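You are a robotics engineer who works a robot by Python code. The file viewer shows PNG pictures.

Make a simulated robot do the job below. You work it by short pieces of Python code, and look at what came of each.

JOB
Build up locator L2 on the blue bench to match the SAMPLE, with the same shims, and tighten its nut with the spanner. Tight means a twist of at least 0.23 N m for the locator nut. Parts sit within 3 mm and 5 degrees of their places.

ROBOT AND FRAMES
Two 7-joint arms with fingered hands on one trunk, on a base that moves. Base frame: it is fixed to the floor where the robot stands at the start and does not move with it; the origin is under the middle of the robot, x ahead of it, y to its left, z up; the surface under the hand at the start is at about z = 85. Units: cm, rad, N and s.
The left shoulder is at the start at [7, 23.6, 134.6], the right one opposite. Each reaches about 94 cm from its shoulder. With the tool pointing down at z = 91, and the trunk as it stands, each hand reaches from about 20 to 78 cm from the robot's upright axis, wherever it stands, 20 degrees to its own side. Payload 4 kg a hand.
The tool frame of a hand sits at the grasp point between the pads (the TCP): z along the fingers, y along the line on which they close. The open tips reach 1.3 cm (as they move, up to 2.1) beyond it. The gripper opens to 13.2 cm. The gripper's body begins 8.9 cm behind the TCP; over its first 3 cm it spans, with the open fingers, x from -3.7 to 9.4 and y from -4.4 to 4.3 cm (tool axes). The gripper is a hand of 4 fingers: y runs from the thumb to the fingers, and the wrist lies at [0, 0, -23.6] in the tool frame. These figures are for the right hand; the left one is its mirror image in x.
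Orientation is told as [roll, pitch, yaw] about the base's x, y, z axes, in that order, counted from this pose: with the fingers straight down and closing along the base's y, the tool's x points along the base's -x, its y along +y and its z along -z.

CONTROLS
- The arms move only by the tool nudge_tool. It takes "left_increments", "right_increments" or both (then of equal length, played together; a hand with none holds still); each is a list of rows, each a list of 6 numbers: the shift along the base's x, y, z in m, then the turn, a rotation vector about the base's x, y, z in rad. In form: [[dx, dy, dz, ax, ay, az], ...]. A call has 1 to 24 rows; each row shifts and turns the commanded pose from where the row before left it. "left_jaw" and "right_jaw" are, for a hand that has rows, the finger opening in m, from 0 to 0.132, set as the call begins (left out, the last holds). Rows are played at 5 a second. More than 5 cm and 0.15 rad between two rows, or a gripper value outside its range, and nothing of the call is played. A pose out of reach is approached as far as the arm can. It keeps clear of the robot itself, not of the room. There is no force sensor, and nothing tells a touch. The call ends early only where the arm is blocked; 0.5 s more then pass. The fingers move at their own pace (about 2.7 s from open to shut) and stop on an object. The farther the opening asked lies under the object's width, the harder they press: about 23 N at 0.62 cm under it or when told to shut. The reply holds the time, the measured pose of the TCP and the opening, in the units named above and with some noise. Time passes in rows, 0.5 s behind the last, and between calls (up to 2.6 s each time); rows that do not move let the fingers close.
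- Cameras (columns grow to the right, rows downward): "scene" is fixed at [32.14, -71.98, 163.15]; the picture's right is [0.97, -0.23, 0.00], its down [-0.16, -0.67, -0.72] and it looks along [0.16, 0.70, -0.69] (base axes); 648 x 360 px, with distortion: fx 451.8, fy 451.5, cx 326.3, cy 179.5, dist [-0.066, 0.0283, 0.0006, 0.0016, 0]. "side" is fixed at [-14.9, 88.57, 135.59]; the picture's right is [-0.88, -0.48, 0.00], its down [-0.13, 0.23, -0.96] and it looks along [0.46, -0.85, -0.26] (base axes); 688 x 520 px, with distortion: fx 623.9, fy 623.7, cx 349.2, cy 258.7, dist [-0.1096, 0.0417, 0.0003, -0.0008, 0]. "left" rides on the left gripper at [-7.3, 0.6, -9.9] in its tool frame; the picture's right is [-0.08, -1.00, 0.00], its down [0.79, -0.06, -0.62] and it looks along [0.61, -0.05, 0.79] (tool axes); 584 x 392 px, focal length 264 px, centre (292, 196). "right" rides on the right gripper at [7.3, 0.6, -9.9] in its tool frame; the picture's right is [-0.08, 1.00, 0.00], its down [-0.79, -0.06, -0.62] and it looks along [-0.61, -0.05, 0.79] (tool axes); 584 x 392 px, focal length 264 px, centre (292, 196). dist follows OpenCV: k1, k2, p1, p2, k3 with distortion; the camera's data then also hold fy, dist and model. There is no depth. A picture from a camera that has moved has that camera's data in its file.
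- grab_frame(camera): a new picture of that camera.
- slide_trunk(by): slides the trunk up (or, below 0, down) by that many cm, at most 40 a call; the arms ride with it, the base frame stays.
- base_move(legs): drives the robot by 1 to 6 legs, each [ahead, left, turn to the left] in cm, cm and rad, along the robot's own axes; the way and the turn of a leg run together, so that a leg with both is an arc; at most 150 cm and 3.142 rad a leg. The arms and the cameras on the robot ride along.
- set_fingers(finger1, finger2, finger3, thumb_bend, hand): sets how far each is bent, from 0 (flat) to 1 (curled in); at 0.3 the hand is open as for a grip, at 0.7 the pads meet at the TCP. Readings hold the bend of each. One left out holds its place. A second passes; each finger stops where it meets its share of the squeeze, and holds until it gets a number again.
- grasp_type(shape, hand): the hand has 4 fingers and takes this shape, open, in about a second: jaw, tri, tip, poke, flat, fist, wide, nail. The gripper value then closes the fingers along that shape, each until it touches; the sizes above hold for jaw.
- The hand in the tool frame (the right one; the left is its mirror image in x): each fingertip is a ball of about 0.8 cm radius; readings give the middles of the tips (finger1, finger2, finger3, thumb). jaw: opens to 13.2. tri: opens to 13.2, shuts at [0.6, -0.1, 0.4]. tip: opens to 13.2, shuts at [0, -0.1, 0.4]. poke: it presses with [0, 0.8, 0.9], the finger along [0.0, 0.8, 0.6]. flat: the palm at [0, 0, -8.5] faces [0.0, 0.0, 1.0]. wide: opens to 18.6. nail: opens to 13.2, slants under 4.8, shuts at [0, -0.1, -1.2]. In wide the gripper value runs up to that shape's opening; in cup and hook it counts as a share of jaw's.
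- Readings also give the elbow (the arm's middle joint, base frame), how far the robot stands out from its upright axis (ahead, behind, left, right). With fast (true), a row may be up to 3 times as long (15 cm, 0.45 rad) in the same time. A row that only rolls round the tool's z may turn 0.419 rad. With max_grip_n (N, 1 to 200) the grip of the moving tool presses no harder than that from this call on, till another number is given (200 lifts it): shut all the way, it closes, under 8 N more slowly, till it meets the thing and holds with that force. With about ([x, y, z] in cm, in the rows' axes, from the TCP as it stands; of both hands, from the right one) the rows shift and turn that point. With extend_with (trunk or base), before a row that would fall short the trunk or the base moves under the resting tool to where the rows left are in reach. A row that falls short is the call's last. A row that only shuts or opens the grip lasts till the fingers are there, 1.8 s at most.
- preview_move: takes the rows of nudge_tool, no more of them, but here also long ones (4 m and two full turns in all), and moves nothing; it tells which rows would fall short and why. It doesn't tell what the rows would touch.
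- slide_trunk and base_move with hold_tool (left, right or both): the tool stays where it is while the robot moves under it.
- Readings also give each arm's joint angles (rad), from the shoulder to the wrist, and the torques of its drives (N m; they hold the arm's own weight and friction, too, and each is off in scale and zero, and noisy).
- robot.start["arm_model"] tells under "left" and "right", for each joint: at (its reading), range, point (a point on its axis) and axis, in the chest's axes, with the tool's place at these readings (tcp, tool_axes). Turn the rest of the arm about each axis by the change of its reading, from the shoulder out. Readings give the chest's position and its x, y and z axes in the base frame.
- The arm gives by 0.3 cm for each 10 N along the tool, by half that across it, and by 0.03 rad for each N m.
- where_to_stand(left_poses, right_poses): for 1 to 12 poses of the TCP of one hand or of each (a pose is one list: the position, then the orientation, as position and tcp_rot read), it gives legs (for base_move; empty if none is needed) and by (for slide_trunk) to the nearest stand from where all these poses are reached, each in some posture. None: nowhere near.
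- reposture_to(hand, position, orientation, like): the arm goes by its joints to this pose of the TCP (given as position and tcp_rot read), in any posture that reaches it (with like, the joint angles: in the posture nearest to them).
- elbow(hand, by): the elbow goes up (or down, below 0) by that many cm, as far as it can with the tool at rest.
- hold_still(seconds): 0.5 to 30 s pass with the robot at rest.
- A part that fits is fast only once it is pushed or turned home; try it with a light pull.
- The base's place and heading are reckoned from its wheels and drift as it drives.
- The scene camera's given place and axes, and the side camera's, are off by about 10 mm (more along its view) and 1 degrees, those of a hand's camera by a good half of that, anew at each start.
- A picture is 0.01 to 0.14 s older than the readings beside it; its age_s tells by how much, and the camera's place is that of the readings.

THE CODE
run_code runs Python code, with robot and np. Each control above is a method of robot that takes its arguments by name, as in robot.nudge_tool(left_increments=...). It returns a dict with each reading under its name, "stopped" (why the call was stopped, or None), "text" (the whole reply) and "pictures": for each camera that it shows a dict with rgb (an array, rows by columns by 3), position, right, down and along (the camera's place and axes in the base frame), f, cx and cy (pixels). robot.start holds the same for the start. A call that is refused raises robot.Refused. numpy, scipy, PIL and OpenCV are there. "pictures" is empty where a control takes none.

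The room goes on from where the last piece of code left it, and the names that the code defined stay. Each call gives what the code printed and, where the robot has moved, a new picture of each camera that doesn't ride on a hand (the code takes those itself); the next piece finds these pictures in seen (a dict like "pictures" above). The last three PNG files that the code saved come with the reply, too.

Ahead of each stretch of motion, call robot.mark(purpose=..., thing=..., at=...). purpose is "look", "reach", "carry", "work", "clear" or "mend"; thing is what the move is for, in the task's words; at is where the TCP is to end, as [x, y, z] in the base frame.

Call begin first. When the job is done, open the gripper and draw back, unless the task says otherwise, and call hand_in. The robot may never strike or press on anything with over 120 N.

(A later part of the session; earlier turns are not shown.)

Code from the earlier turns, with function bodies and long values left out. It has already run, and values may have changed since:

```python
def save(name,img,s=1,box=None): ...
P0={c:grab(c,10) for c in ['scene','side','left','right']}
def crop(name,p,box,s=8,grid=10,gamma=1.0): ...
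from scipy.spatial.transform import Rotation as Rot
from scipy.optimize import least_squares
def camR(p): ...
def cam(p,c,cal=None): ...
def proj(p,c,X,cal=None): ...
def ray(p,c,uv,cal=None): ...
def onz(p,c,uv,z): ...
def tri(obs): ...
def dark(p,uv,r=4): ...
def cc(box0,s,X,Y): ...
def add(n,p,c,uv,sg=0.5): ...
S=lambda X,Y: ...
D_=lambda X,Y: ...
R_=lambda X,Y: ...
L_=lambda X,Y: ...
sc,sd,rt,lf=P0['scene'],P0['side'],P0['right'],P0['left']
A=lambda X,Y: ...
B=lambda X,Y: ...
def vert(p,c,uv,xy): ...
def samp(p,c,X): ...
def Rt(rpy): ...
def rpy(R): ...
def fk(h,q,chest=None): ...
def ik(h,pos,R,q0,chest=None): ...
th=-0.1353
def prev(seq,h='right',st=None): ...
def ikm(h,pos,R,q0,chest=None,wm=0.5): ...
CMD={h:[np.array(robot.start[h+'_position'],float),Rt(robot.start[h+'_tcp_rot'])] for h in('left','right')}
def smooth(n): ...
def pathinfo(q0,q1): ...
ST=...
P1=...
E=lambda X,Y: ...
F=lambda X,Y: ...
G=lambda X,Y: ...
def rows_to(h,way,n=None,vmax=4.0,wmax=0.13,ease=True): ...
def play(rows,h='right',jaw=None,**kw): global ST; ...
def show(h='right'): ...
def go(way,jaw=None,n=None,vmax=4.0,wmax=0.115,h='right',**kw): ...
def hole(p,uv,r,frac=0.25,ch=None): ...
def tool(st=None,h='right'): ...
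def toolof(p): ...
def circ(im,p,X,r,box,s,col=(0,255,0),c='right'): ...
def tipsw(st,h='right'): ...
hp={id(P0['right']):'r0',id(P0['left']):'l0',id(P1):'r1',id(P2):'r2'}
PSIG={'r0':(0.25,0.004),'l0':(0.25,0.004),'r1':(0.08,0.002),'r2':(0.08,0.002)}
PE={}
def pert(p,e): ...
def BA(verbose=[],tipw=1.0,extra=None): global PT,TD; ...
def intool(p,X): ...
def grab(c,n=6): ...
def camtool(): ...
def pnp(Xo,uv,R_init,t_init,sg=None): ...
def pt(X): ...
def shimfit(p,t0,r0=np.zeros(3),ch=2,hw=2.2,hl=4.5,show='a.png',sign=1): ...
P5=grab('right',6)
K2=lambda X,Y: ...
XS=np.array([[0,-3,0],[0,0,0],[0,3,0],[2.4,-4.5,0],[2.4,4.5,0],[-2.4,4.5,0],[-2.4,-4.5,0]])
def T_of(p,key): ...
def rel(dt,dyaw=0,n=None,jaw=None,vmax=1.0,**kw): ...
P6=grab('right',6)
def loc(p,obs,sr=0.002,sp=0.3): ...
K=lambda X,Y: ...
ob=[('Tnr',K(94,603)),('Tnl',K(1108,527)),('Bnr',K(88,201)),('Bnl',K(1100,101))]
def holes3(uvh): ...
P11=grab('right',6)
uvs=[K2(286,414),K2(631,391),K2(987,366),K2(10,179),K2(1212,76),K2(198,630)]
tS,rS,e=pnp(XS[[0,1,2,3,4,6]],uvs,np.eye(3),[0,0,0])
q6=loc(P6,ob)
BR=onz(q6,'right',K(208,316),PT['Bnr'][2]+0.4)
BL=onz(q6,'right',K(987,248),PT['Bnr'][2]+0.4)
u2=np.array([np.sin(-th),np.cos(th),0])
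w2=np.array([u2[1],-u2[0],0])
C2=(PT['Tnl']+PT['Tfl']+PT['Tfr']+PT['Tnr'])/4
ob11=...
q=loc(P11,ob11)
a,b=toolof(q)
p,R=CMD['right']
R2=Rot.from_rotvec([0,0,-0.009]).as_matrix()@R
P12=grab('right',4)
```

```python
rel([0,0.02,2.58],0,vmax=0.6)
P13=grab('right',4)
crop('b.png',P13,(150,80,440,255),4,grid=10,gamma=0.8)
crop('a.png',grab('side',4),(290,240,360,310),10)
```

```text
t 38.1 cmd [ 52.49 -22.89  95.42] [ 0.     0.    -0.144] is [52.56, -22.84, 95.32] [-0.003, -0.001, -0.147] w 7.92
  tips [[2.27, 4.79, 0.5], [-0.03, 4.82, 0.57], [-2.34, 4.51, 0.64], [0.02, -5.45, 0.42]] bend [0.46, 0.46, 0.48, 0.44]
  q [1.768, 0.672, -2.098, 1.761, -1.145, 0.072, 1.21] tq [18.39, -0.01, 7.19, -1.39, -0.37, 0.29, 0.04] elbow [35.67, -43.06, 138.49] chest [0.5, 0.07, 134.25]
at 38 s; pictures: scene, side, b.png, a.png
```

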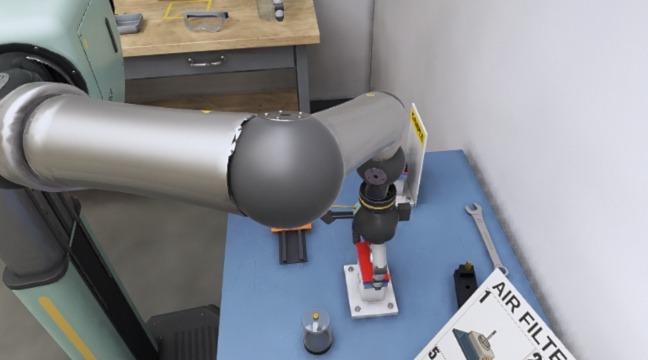

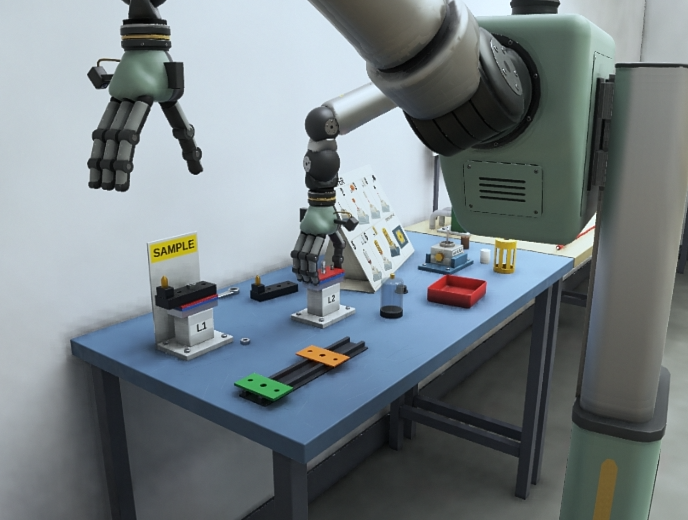

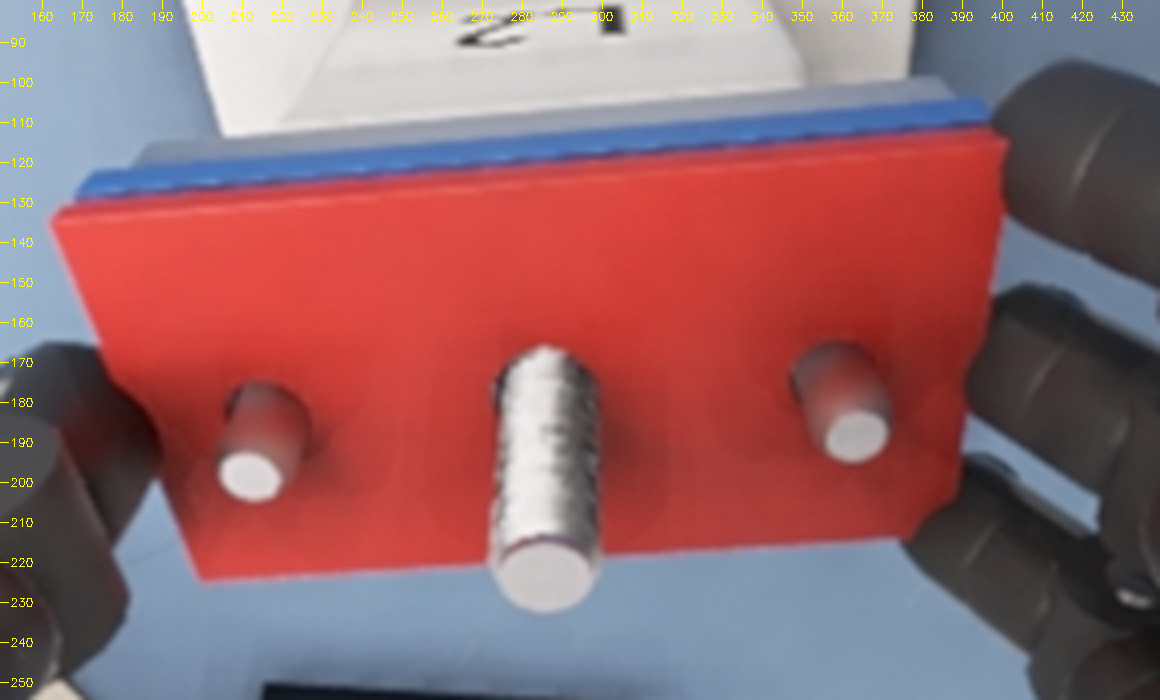

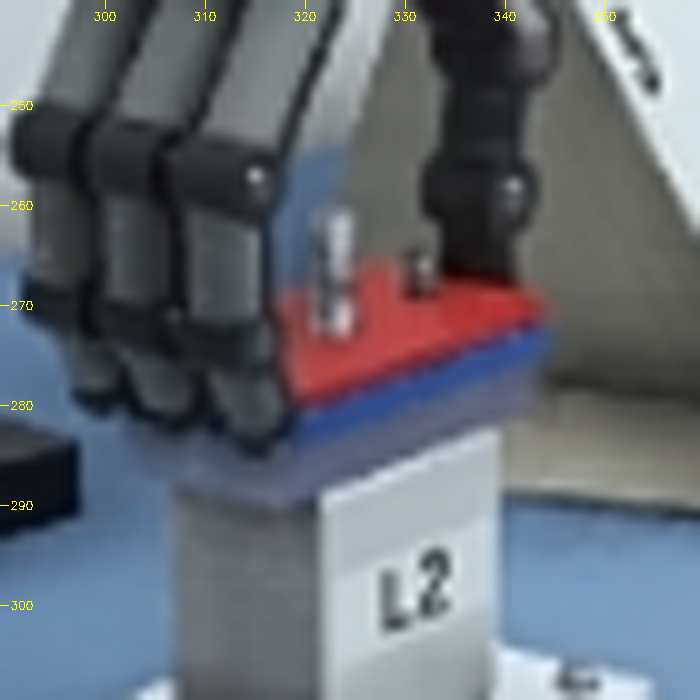

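```python
robot.mark(purpose='clear',thing='red shim',at=(CMD['right'][0]+[0,0,5]).tolist())
play([[0]*6],jaw=10.4)
BA(['kl','kc','kr','ktip','nut','ring','jaw'])
d=PT['kl']-PT['kr']; yk=np.arctan2(-d[0],d[1]); print('block yaw',yk)
CARD=tri([(sc,'scene',cc((430,190),8,538,619)),(P0['right'],'right',(210,274.5))]); print(CARD)
def chest(st=None):
    st=st or ST; return np.array(st['chest position']),np.array(st['chest axes']).T
def segd(a,b,P):
    t=np.clip((P-a)@(b-a)/((b-a)@(b-a)),0,1); return np.linalg.norm(a+t[:,None]*(b-a)-P,axis=1).min()
CE=CARD+np.outer(np.linspace(0,30,16),[0.166,-0.986,0])
for dz in (0,-5,-9,-14):
    ch=(chest()[0]+[0,0,dz],chest()[1])
    for pos,yaw in [([70.4,-30.6,86.8],yk-np.pi/2),([70.4,-30.6,95],yk-np.pi/2),([52.5,-23,101],th-np.pi/2)]:
        q,e,m=ikm('right',np.array(pos),Rt([0,0,yaw]),np.array(ST['right_joint angles']),ch); pts=fk('right',q,ch)[2]
        print(dz,q.round(2),round(e,2),pts[3].round(0),'card',round(segd(pts[3],pts[5],CE),1))
print(prev([([52.5,-23,101],[0,0,th]),([70.4,-30.6,95],[0,0,yk-np.pi/2]),([70.4,-30.6,86.8],[0,0,yk-np.pi/2])],st=ST))
```

```text
t 39.7 cmd [ 52.49 -22.89  95.42] [ 0.     0.    -0.144] is [52.46, -22.9, 95.38] [-0.003, -0.002, -0.143] w 10.41
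  tips [[2.25, 5.93, 0.58], [0.02, 6.0, 0.58], [-2.29, 5.93, 0.63], [-0.02, -6.19, 0.33]] bend [0.39, 0.39, 0.39, 0.39]
  q [1.766, 0.67, -2.098, 1.759, -1.145, 0.072, 1.208] tq [19.56, -0.73, 7.4, -2.02, 0.14, 0.03, 0.06] elbow [35.55, -42.88, 138.1] chest [0.47, 0.06, 134.25]
cost 44.4 td -0.0
{'scene': array([ 1.126, -0.436,  0.066,  0.023, -0.01 ,  0.015]), 'side': array([-0.157,  0.835,  0.501, -0.005, -0.002, -0.005]), 'left': array([ 0.227, -0.541,  0.418,  0.016, -0.003,  0.007]), 'right': array([-0.132,  0.266,  1.163, -0.001, -0.001, -0.003])}
{'r0': array([ 0.002,  0.037,  0.078,  0.002, -0.001, -0.001]), 'l0': array([ 0.068, -0.084,  0.004, -0.   , -0.004, -0.002]), 'r1': array([ 0.099, -0.006, -0.049, -0.001, -0.   ,  0.   ]), 'r2': array([-0.04 ,  0.074, -0.024,  0.001,  0.001, -0.   ]), 'r3': array([-0.015, -0.026,  0.089,  0.   ,  0.001, -0.001]), 'r5': array([-0.022, -0.05 ,  0.089, -0.001, -0.001,  0.   ]), 'r9': array([-0.042,  0.011, -0.107, -0.001,  0.001,  0.   ])}
cam offset in tool [-0.912 -0.201  0.754]
kl [ 71.092 -28.413  87.067] [('side', [0.1, -0.2]), ('right', [-0.0, -0.1]), ('scene', [0.1, 0.0]), ('right', [0.0, -0.0]), ('right', [0.0, 0.0])]
kc [ 70.171 -31.246  87.068] [('side', [-0.0, -0.0]), ('right', [-0.2, 0.0]), ('right', [0.1, -0.0])]
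kr [ 69.264 -34.146  87.068] [('side', [0.1, 0.0]), ('right', [-0.1, -0.1]), ('right', [0.1, 0.0])]
ktip [ 71.99  -25.343  91.148] [('side', [-0.0, 0.2]), ('right', [0.3, 0.1]), ('scene', [-0.1, -0.0]), ('right', [-0.3, -0.1])]
nut [58.382 -2.54  85.863] [('scene', [-0.3, 0.0]), ('right', [0.0, -0.1]), ('side', [0.0, 0.0]), ('right', [0.1, -0.0]), ('right', [-0.0, 0.2])]
ring [ 80.12  -26.071  86.175] [('side', [0.1, 0.0]), ('right', [-0.2, 0.1]), ('right', [0.2, 0.0]), ('right', [-0.1, 0.1])]
jaw [82.803 -8.53  85.778] [('scene', [0.1, -0.4]), ('right', [-0.2, -0.3])]
block yaw -0.30856266959903983
[ 64.419 -40.449 111.567]
0 [ 1.41  0.14 -2.54  0.37 -0.88  0.79  2.5 ] 0.05 [ 41. -26. 126.] card 10.6
0 [ 1.57  0.23 -2.28  0.52 -1.17  0.6   2.3 ] 0.01 [ 41. -29. 132.] card 13.4
0 [ 1.92  0.67 -2.14  1.8  -1.17  0.19  2.8 ] 0.0 [ 35. -43. 143.] card 24.8
-5 [ 1.51  0.19 -2.35  0.46 -1.09  0.66  2.34] 0.02 [ 41. -28. 125.] card 10.4
-5 [ 1.69  0.27 -2.29  0.63 -1.22  0.61  2.32] 0.01 [ 41. -30. 131.] card 13.3
-5 [ 2.05  0.66 -2.17  1.83 -1.2   0.29  2.82] 0.0 [ 34. -43. 141.] card 24.8
-9 [ 1.59  0.24 -2.27  0.53 -1.19  0.59  2.29] 0.01 [ 41. -29. 124.] card 10.2
-9 [ 1.77  0.27 -2.33  0.68 -1.25  0.66  2.32] 0.01 [ 41. -30. 130.] card 13.2
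-9 [ 2.15  0.65 -2.19  1.84 -1.21  0.38  2.82] 0.0 [ 32. -42. 140.] card 24.8
-14 [ 1.7   0.27 -2.29  0.64 -1.22  0.62  2.32] 0.01 [ 41. -30. 123.] card 10.0
-14 [ 1.87  0.25 -2.41  0.69 -1.28  0.76  2.32] 0.01 [ 40. -30. 128.] card 13.1
-14 [ 2.28  0.62 -2.22  1.83 -1.24  0.49  2.8 ] 0.0 [ 31. -42. 138.] card 24.8
every row is in reach
right fingertips at the last pose, as now bent (base frame): [[76.8, -30.2, 86.2], [76.1, -32.4, 86.2], [75.4, -34.6, 86.2], [64.5, -28.7, 86.4]]
at 40 s; pictures: scene, side
```

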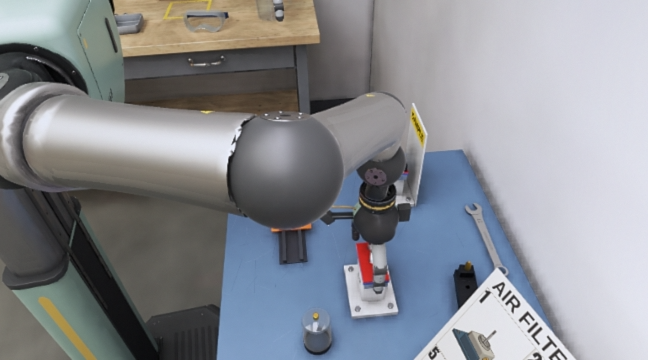

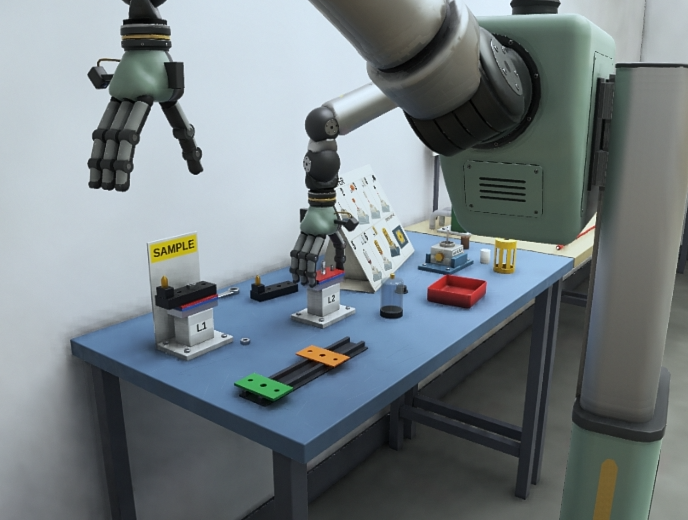

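```python
uk=(PT['kl']-PT['kr']); uk[2]=0; uk/=np.linalg.norm(uk)
GK=PT['kc']+1.2*uk; GK[2]=86.8
robot.mark(purpose='reach',thing='locator block',at=GK.tolist())
p=CMD['right'][0]
go([(p+[0,0,5.2],th)],vmax=2.6,n=3) if False else None
rows=rows_to('right',[(p+[0,0,5.2],Rt([0,0,th])),(p+[4,-1,7],Rt([0,0,-0.55])),(np.r_[GK[:2],102],Rt([0,0,yk-np.pi/2]))],vmax=3.5,wmax=0.12)
play(rows[:4]); play(rows[4:],jaw=6.2)
ST=robot.slide_trunk(by=-10); CMD['right'][0][2]-=10; CMD['left'][0][2]-=10; print(ST['stopped']); show()
P14=grab('right',6); crop('a.png',P14,(0,0,584,392),2,grid=20,gamma=0.7)
```

```text
t 41.0 cmd [ 53.62 -23.17 101.13] [ 0.     0.    -0.252] is [53.72, -23.21, 101.07] [0.0, -0.002, -0.252] w 10.45
  tips [[2.25, 5.93, 0.58], [0.02, 6.0, 0.58], [-2.29, 5.93, 0.63], [-0.02, -6.19, 0.33]] bend [0.39, 0.39, 0.39, 0.39]
  q [1.871, 0.681, -2.059, 1.763, -1.234, 0.168, 1.306] tq [19.6, -1.1, 7.84, -3.11, 0.01, 0.06, 0.01] elbow [34.96, -43.34, 140.91] chest [0.52, 0.04, 134.0]
t 45.6 cmd [ 70.54 -30.1  102.  ] [ 0.     0.    -1.879] is [70.41, -30.01, 101.84] [-0.001, -0.006, -1.88] w 6.28
  tips [[2.29, 3.88, 0.59], [0.01, 3.9, 0.53], [-2.29, 3.89, 0.48], [-0.02, -4.11, 0.46]] bend [0.51, 0.51, 0.51, 0.51]
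  q [1.709, 0.271, -2.187, 0.621, -1.323, 0.539, 2.257] tq [25.11, -0.48, 3.06, -5.24, 0.15, 0.08, 0.01] elbow [41.25, -30.42, 136.84] chest [0.49, -0.0, 133.96]
None
t 47.3 cmd [ 70.54 -30.1   92.  ] [ 0.     0.    -1.879] is [70.46, -30.01, 91.94] [-0.001, -0.006, -1.88] w 6.28
  tips [[2.29, 3.88, 0.59], [0.01, 3.9, 0.53], [-2.29, 3.89, 0.48], [-0.02, -4.11, 0.46]] bend [0.51, 0.51, 0.51, 0.51]
  q [1.705, 0.274, -2.187, 0.627, -1.318, 0.538, 2.262] tq [25.16, -0.23, 2.93, -5.51, 0.2, 0.08, 0.0] elbow [41.02, -30.29, 126.72] chest [0.41, 0.01, 124.13]
at 47 s; pictures: scene, side, a.png
```

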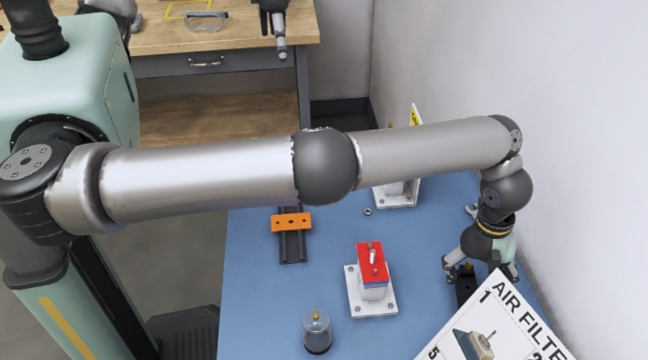

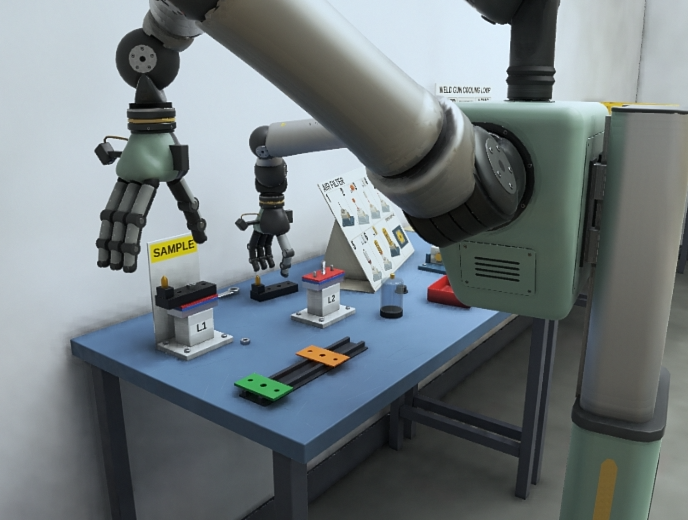

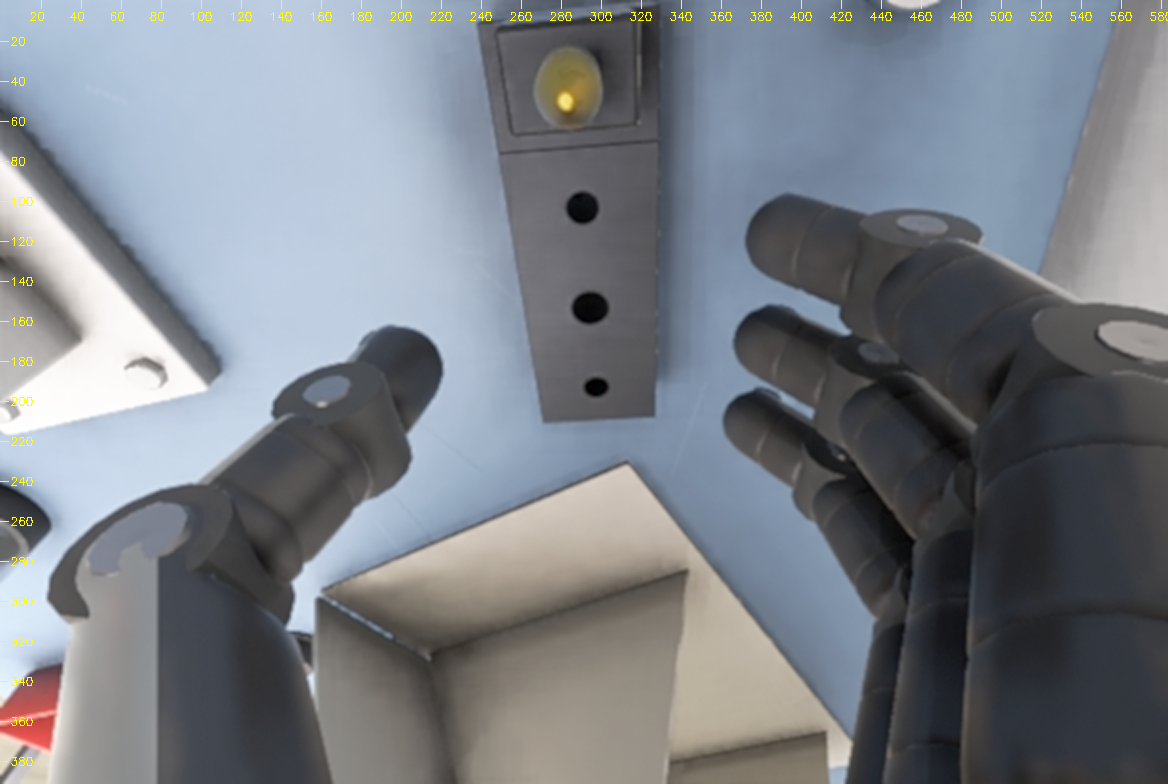

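```python
obk=[('kl',hole(P14,(291,103),13,0.4)[0]),('kc',hole(P14,(295,153),14,0.4)[0]),('kr',hole(P14,(297.5,192.5),11,0.4)[0])]
print([hole(P14,uv,14,0.4) for n,uv in obk])
for n,uv in obk: add(n,P14,'right',uv,0.3)
add('Bfr',P14,'right',(103,194.5),1.0)
hp[id(P14)]='r14'; PSIG['r14']=(0.1,0.002); BA(['kl','kc','kr','Bfr'])
q=pert(P14,PE['r14']); a,b=toolof(q)
for n in ['kl','kc','kr']: print(n,(PT[n]-a)@b)
for uv in [(271,210.5),(327,207.5),(249,76),(329,69.5)]: print((onz(q,'right',uv,PT['kc'][2])-a)@b)
```

```text
[(array([290.664, 103.519]), (16.498647689819336, 16.669790267944336)), (array([294.566, 153.452]), (16.555347442626953, 18.763668060302734)), (array([297.579, 193.103]), (9.837726593017578, 12.687302589416504))]
cost 45.3 td -0.0
{'scene': array([ 1.13 , -0.402,  0.187,  0.023, -0.01 ,  0.016]), 'side': array([-0.193,  0.841,  0.601, -0.006, -0.002, -0.005]), 'left': array([ 0.232, -0.538,  0.418,  0.016, -0.003,  0.007]), 'right': array([-0.122,  0.266,  1.173, -0.001, -0.001, -0.002])}
{'r0': array([ 0.001,  0.037,  0.044,  0.002, -0.001, -0.001]), 'l0': array([ 0.055, -0.093, -0.024, -0.   , -0.004, -0.002]), 'r1': array([ 0.098, -0.003, -0.056, -0.001, -0.   ,  0.   ]), 'r2': array([-0.044,  0.083, -0.015,  0.001,  0.001, -0.   ]), 'r3': array([-0.021, -0.018,  0.103,  0.001,  0.   , -0.   ]), 'r5': array([-0.046, -0.049,  0.082, -0.001, -0.   ,  0.   ]), 'r9': array([-0.046,  0.01 , -0.096, -0.001,  0.001,  0.   ]), 'r14': array([ 0.063, -0.029, -0.021, -0.   , -0.001,  0.   ])}
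cam offset in tool [-0.92  -0.192  0.762]
kl [ 71.014 -28.375  87.075] [('side', [0.1, -0.2]), ('right', [0.0, -0.2]), ('scene', [0.0, 0.0]), ('right', [0.1, -0.0]), ('right', [0.0, -0.0]), ('right', [0.0, 0.0])]
kc [ 70.107 -31.218  87.076] [('side', [0.0, -0.0]), ('right', [-0.3, 0.1]), ('right', [0.0, 0.0]), ('right', [-0.0, -0.0])]
kr [ 69.192 -34.086  87.074] [('side', [0.0, 0.1]), ('right', [-0.1, -0.1]), ('right', [0.2, 0.0]), ('right', [0.0, 0.0])]
Bfr [ 56.079 -29.646  86.182] [('scene', [-0.1, 0.5]), ('right', [-0.1, -0.6]), ('left', [0.5, -0.0]), ('right', [0.6, 0.3]), ('right', [0.2, -0.3])]
kl [ 1.636 -0.046  4.858]
kc [-1.348 -0.047  4.876]
kr [-4.358 -0.048  4.895]
[-5.759 -2.008  4.904]
[-5.773  1.917  4.901]
[ 3.146 -1.998  4.85 ]
[3.148 1.942 4.847]
at 47 s; pictures: none, as the robot has not moved
```

```python
rel([0,0.06,5.12],0,vmax=1.8)
play([[0]*6],jaw=2.5,max_grip_n=22)
P15=grab('right',4); crop('a.png',P15,(100,0,500,300),3,gamma=0.7)
```

```text
t 48.9 cmd [ 70.59 -30.12  86.88] [ 0.     0.    -1.879] is [70.53, -29.94, 86.78] [-0.001, -0.006, -1.88] w 6.28
  tips [[2.29, 3.88, 0.59], [0.01, 3.9, 0.53], [-2.29, 3.89, 0.48], [-0.02, -4.11, 0.46]] bend [0.51, 0.51, 0.51, 0.51]
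  q [1.606, 0.241, -2.197, 0.545, -1.248, 0.534, 2.262] tq [26.18, 0.77, 2.72, -5.16, 0.14, 0.02, 0.04] elbow [41.47, -29.34, 123.52] chest [0.47, 0.18, 124.05]
t 50.2 cmd [ 70.59 -30.12  86.88] [ 0.     0.    -1.879] is [70.7, -29.97, 86.8] [-0.001, -0.006, -1.88] w 3.7
  tips [[2.36, 2.53, 0.41], [0.01, 2.54, 0.57], [-2.26, 2.5, 0.46], [0.01, -2.76, 0.41]] bend [0.6, 0.6, 0.6, 0.58]
  q [1.604, 0.239, -2.201, 0.541, -1.248, 0.538, 2.26] tq [28.4, 0.35, 2.99, -5.93, 0.4, -0.16, 0.04] elbow [41.67, -29.55, 122.94] chest [0.49, 0.16, 124.04]
at 50 s; pictures: scene, side, a.png
```

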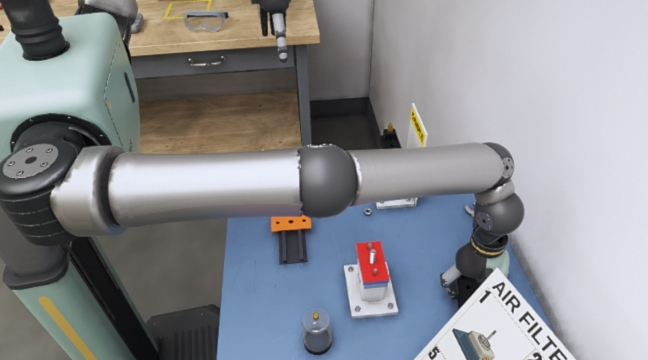

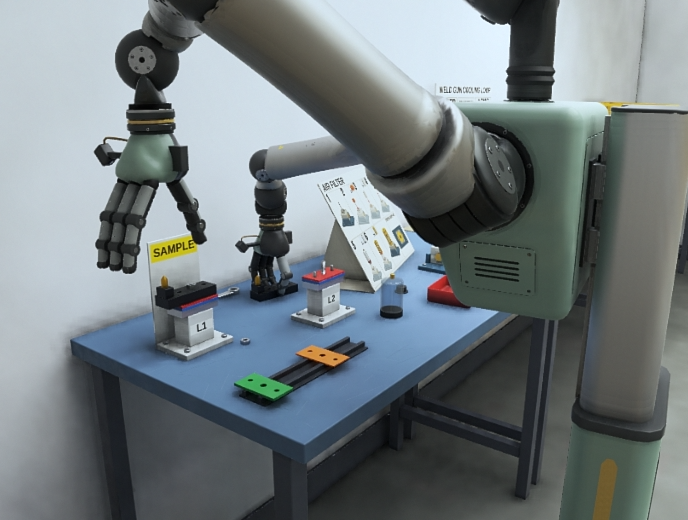

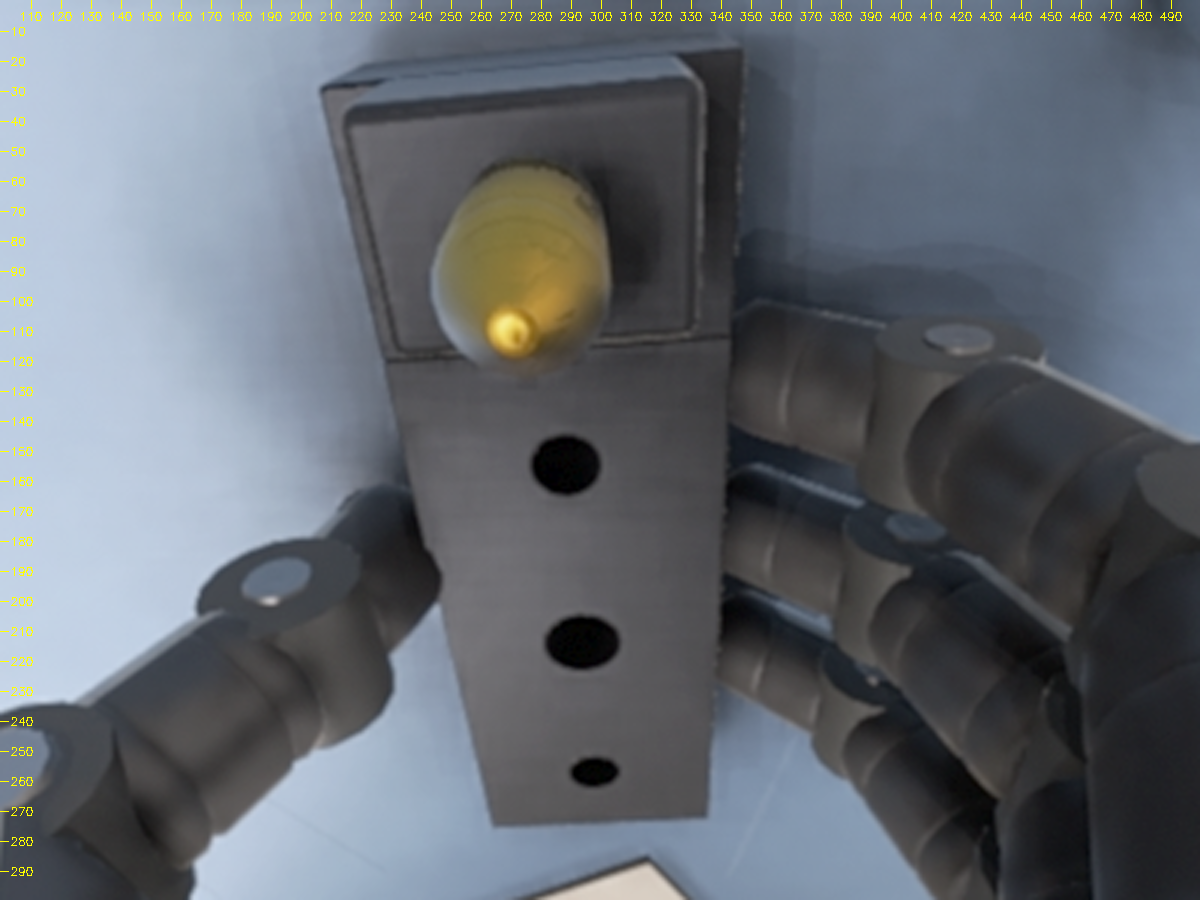

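```python
STUD=PT['stud'].copy(); print(STUD)
TK=STUD+1.35*u2; TK[2]=101.0
robot.mark(purpose='carry',thing='locator block onto L2',at=[TK[0],TK[1],96.8])
p=CMD['right'][0]
go([(p+[0,0,2.5],yk-np.pi/2),(p+[-2.5,2,9],yk-np.pi/2+0.05),(TK+9*w2+[0,-1,-0.5],th-np.pi/2-0.03),(TK+5*w2,th-np.pi/2)],vmax=3.2)
P16=grab('right',6); crop('a.png',P16,(0,0,584,392),2,grid=20,gamma=0.8)
```

```text
[ 52.427 -23.118  97.913]
t 53.3 cmd [ 57.56 -22.45 101.  ] [ 0.     0.    -1.706] is [57.51, -22.2, 101.09] [0.0, 0.0, -1.71] w 3.64
  tips [[2.24, 2.49, 0.55], [0.01, 2.54, 0.57], [-2.26, 2.5, 0.46], [0.01, -2.76, 0.41]] bend [0.6, 0.6, 0.6, 0.59]
  q [2.059, 0.574, -2.075, 1.607, -1.33, 0.393, 2.69] tq [23.95, -1.73, 9.76, -5.39, 0.08, 0.09, -0.02] elbow [34.7, -40.34, 137.0] chest [0.55, 0.02, 123.97]
at 53 s; pictures: scene, side, a.png
```

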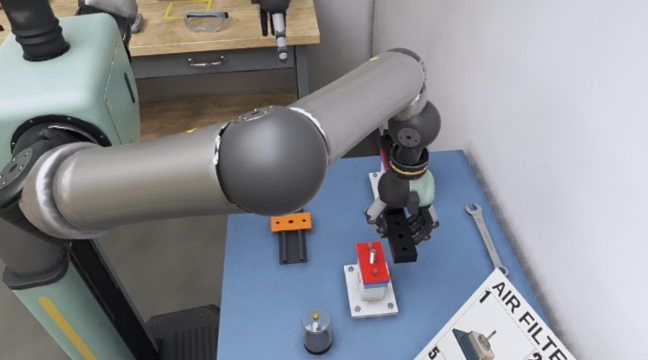

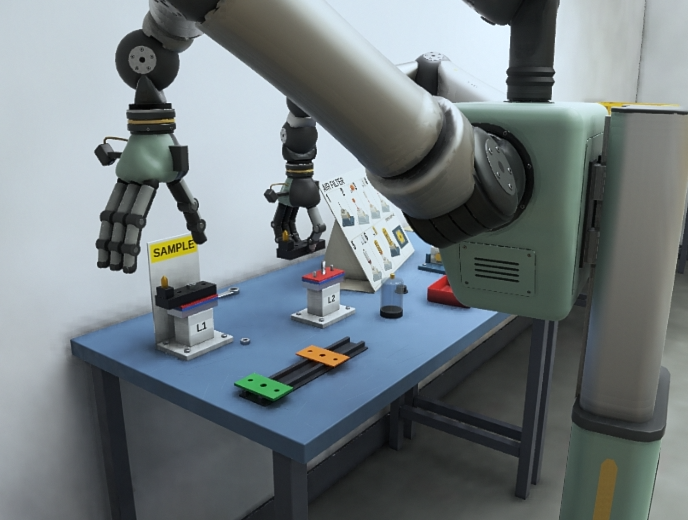

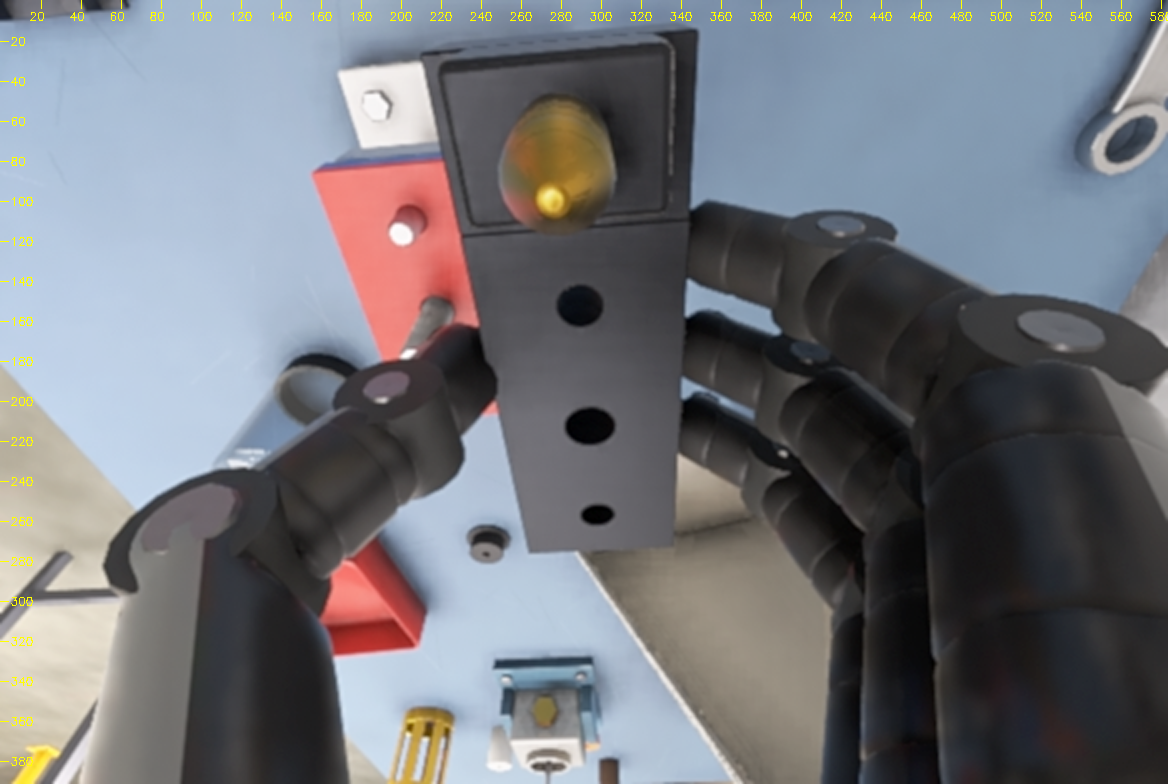

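```python
crop('a.png',P16,(150,5,360,180),6,grid=10,gamma=0.7)
crop('b.png',P16,(220,130,360,290),6,grid=10,gamma=0.7)
crop('c.png',P14,(225,0,345,220),5,grid=10,gamma=0.7)
```

```text
at 53 s; pictures: a.png, b.png, c.png
```

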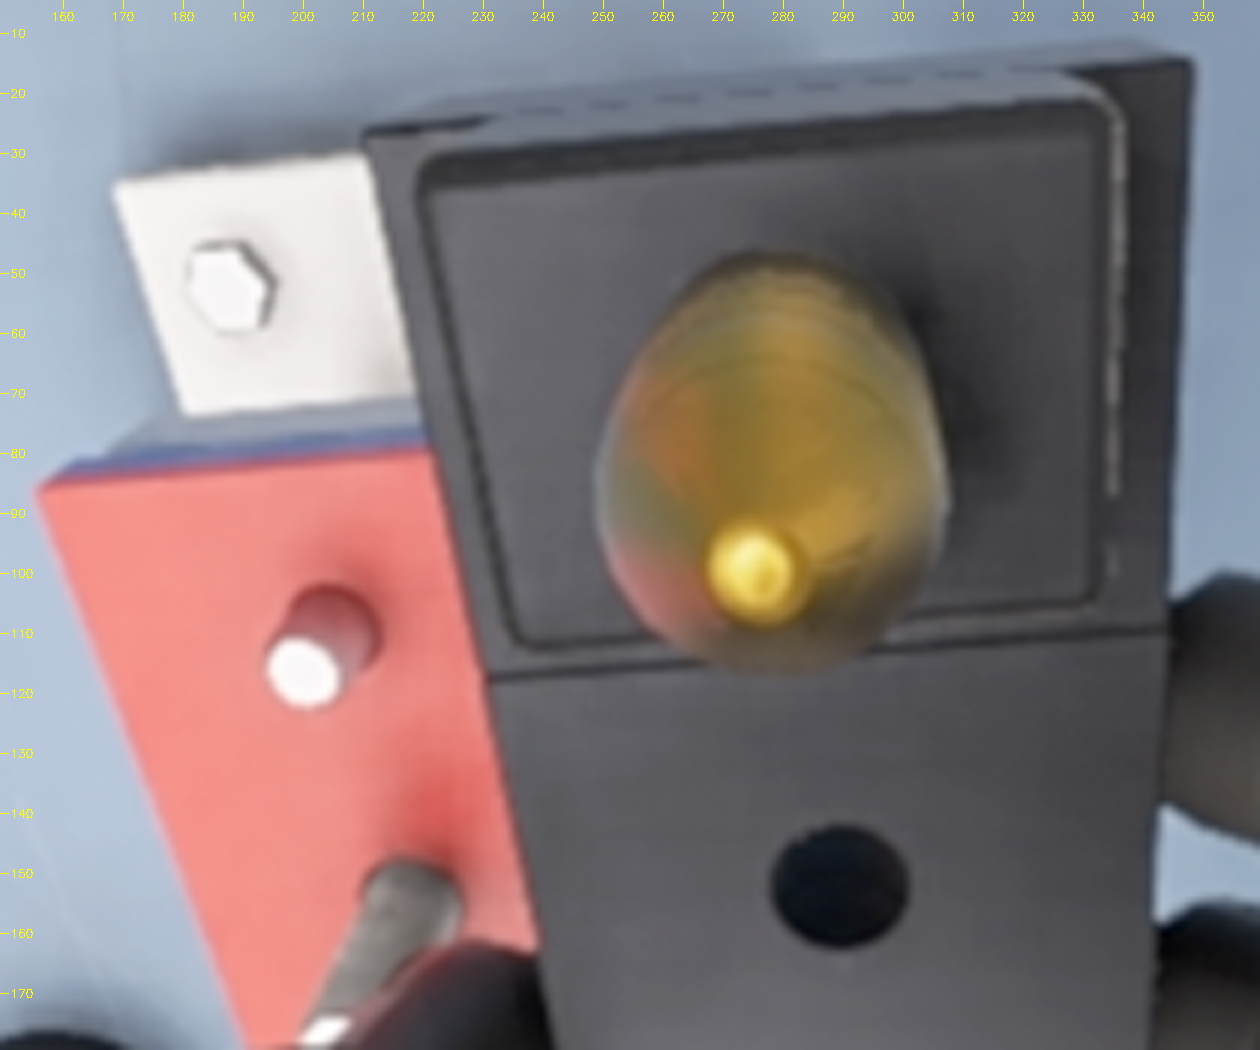

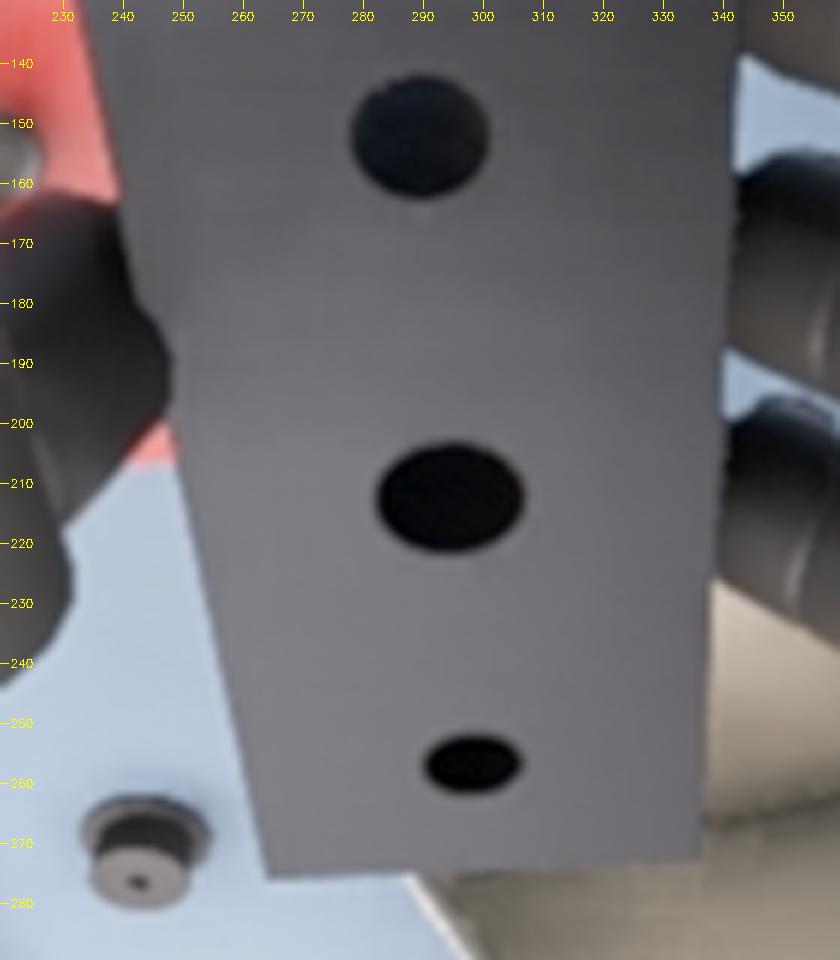

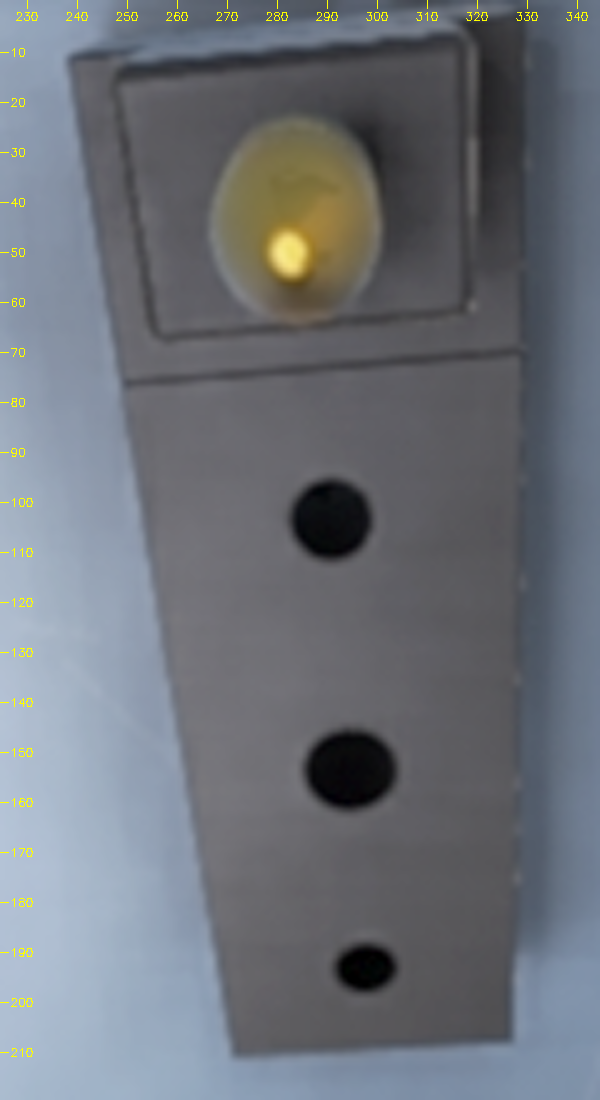

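```python
Ka=lambda X,Y:cc((150,5),6,X,Y); Kb=lambda X,Y:cc((220,130),6,X,Y); Kc=lambda X,Y:cc((225,0),5,X,Y); K15=lambda X,Y:cc((100,0),3,X,Y)
def kmodel(m):
    La,Lb,Lm,hw,tu,thh=m
    return dict(l=[3,0,0],c=[0,0,0],r=[-3,0,0],f0=[-La,-hw,0],f1=[-La,hw,0],m0=[Lm,-hw,0],m1=[Lm,hw,0],n0=[Lb,-hw,0],n1=[Lb,hw,0],tip=[tu,0,-thh])
O14=dict(l=obk[0][1],c=obk[1][1],r=obk[2][1],f0=Kc(233,1056),f1=Kc(515,1041),m0=Kc(122,384),m1=Kc(524,350),n0=Kc(68,58),tip=Kc(289,254))
O15=dict(l=hole(P15,(288,154.5),17,0.4)[0],c=hole(P15,(293.5,213.5),18,0.4)[0],r=hole(P15,(297.5,257),13,0.4)[0],f0=K15(494,826),f1=K15(708,816),m0=K15(386,362),m1=K15(730,337),n0=K15(320,88),n1=K15(743,48),tip=K15(512,332))
O16=dict(l=hole(P16,(289.5,152),17,0.4)[0],c=hole(P16,(294.5,212.5),18,0.4)[0],r=hole(P16,(298.5,257),13,0.4)[0],f0=Kb(266,880),f1=Kb(702,859),m0=Ka(487,680),m1=Ka(1170,631),n0=Ka(362,131),n1=Ka(1195,59),tip=Ka(754,574))
a14,b14=toolof(pert(P14,PE['r14'])); up14=b14.T@[0,0,-1.]
def f(x):
    M=kmodel(x[:6]); r=[]
    for i,O in enumerate([O14,O15,O16]):
        t=x[6+6*i:9+6*i]; R=Rot.from_rotvec(x[9+6*i:12+6*i]).as_matrix()
        for k,uv in O.items(): r.append((pt(R@np.array(M[k])+t)[0]-uv)/(0.25 if len(k)==1 else 0.6 if k!='tip' else 1.5))
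        if i==0: r.append((R[:,2]-up14)[:2]/0.002)
    return np.concatenate(r)
s=least_squares(f,np.r_[4.5,7.5,4.5,2,6.2,4.2,-1.35,0,4.9,0,0,0,-1.35,0,-0.3,0,0,0,-1.35,0,-0.3,0,0,0]); KM=s.x[:6]; print(s.cost,KM); print(s.x[6:].reshape(3,6))
tK,rK=s.x[18:21],s.x[21:24]
add('pl',P16,'right',Ka(303,674),0.5); add('Bnl',P16,'right',Ka(112,183),0.5); add('ring',P16,'right',(564,68.5),1.0)
add('BL',P16,'right',Ka(226,288),0.5); add('BL',P5,'right',cc((200,5),7,1062,211),0.4); add('BL',P1,'right',E(835,533),0.5); add('BR',P5,'right',cc((200,5),7,204,287),0.4); add('BR',P1,'right',E(349,206),0.5)
# red shim in L2, from the last picture at its seat
hp[id(P16)]='r16'; PSIG['r16']=(0.1,0.002); BA(['pl','Bnl','BL','ring','stud'])
q=pert(P16,PE['r16']); a,b=toolof(q); print(a,rpy(b))
C2=(PT['Tnl']+PT['Tfl']+PT['Tfr']+PT['Tnr'])/4
for n in ['stud','pl','pr']: print(n,(PT[n]-a)@b)
print('red corner',(onz(q,'right',Ka(35,490),C2[2]+1)-a)@b+[-4.5,2.4,0])
print('stud foot',(onz(q,'right',Ka(407,859),C2[2]+1)-a)@b+[-0.53,0,0])
RK=Rot.from_rotvec(rK).as_matrix()
for k in (-3,0,3): print('hole mouth below',tK+RK@[k,0,2.0])
```

```text
6.613019396134837 [4.434 7.186 4.496 1.975 6.197 4.052]
[[-1.379 -0.044  4.919 -0.001  0.006 -0.   ]
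 [-1.518 -0.143 -0.291 -0.004  0.003  0.   ]
 [-1.492 -0.098 -0.257  0.002 -0.02   0.005]]
cost 47.8 td -0.0
{'scene': array([ 1.137, -0.407,  0.185,  0.023, -0.01 ,  0.016]), 'side': array([-0.253,  0.778,  0.625, -0.006, -0.001, -0.005]), 'left': array([ 0.265, -0.546,  0.422,  0.016, -0.004,  0.008]), 'right': array([-0.128,  0.267,  1.166, -0.   , -0.001, -0.001])}
{'r0': array([ 0.017,  0.027,  0.025,  0.002, -0.001, -0.   ]), 'l0': array([ 0.068, -0.094, -0.03 , -0.   , -0.004, -0.002]), 'r1': array([ 0.109, -0.006, -0.068, -0.001, -0.   ,  0.001]), 'r2': array([-0.05 ,  0.081, -0.016,  0.001,  0.001,  0.   ]), 'r3': array([-0.031, -0.023,  0.1  ,  0.001,  0.   , -0.   ]), 'r5': array([-0.038, -0.065,  0.058, -0.001, -0.   ,  0.001]), 'r9': array([-0.047,  0.006, -0.101, -0.001,  0.001,  0.   ]), 'r14': array([ 0.059, -0.051, -0.025, -0.   , -0.001,  0.   ]), 'r16': array([-0.006,  0.069,  0.078,  0.   , -0.   , -0.001])}
cam offset in tool [-0.916 -0.198  0.756]
pl [ 52.86  -20.168  96.285] [('side', [0.1, 0.2]), ('right', [0.1, 0.0]), ('left', [-0.2, 0.1]), ('scene', [0.1, -0.4]), ('right', [-0.0, 0.2]), ('right', [0.0, -0.0])]
Bnl [ 48.792 -16.609  86.158] [('scene', [0.0, 0.2]), ('side', [-0.4, -0.3]), ('right', [-0.3, 0.3]), ('left', [0.0, 0.4]), ('right', [-0.3, -0.2]), ('right', [-0.0, 0.1]), ('right', [-0.3, -0.3])]
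BL [ 49.897 -18.034  86.665] [('right', [0.1, 0.1]), ('right', [0.0, -0.0]), ('right', [0.1, 0.0])]
ring [ 80.029 -26.042  86.113] [('side', [0.0, 0.2]), ('right', [-0.1, 0.0]), ('right', [0.4, 0.0]), ('right', [0.0, -0.1]), ('right', [0.4, 1.0])]
stud [ 52.422 -23.134  97.895] [('side', [0.1, 0.0]), ('scene', [-0.1, 0.4]), ('right', [0.1, 0.2])]
[ 57.615 -22.182 101.037] [-0.002 -0.002 -1.711]
stud [-1.662 -5.001  3.157]
pl [ 1.339 -4.979  4.76 ]
pr [-4.65  -4.981  4.75 ]
red corner [-1.74  -5.018  6.035]
stud foot [-1.722 -4.958  6.039]
hole mouth below [-4.532 -0.117  1.682]
hole mouth below [-1.533 -0.102  1.743]
hole mouth below [ 1.467 -0.087  1.804]
at 53 s; pictures: none, as the robot has not moved
```

```python
d=PT['pl']-PT['pr']; thp=np.arctan2(-d[0],d[1]); dd=PT['Tnl']+PT['Tfl']-PT['Tnr']-PT['Tfr']; print(thp,np.arctan2(-dd[0],dd[1]))
TH=-0.136
SX=(PT['stud'][:2]+(PT['pl'][:2]+PT['pr'][:2])/2+C2[:2])/3; ZS=97.9; print(SX)
def aim(meas,Rw,Xw,Rin,tin):
    """command that brings a held frame (Rin,tin in the tool) to (Rw,Xw), given the measured tool pose"""
    a,b=meas; Rd=Rw@Rin.T; pd=Xw-Rd@tin
    return CMD['right'][0]+(pd-a), Rd@b.T@CMD['right'][1]
pK,RKc=aim((a,b),Rt([0,0,TH-np.pi/2]),np.r_[SX,ZS+0.45+2.0],RK,tK); print(pK,rpy(RKc))
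go([(pK+[0,0,0.6],RKc),(pK,RKc)],vmax=1.6)
P17=grab('right',6); crop('a.png',P17,(0,0,584,392),2,grid=20,gamma=0.8)
crop('b.png',grab('side',4),(290,225,360,300),10,gamma=0.7)
```

```text
-0.1407085778556869 -0.13342296867797018
[ 52.44  -23.131]
[ 52.683 -21.933 100.087] [ 0.004  0.023 -1.697]
t 54.7 cmd [ 52.68 -21.93 100.09] [ 0.004  0.023 -1.697] is [52.77, -21.76, 100.12] [0.002, 0.022, -1.697] w 3.54
  tips [[2.24, 2.49, 0.55], [0.01, 2.54, 0.57], [-2.26, 2.5, 0.46], [0.01, -2.76, 0.41]] bend [0.6, 0.6, 0.6, 0.59]
  q [2.073, 0.682, -2.044, 1.834, -1.307, 0.335, 2.803] tq [22.04, -2.64, 10.15, -4.5, 0.25, 0.13, 0.07] elbow [32.74, -43.25, 136.65] chest [0.56, -0.0, 123.95]
at 55 s; pictures: scene, side, a.png, b.png
```

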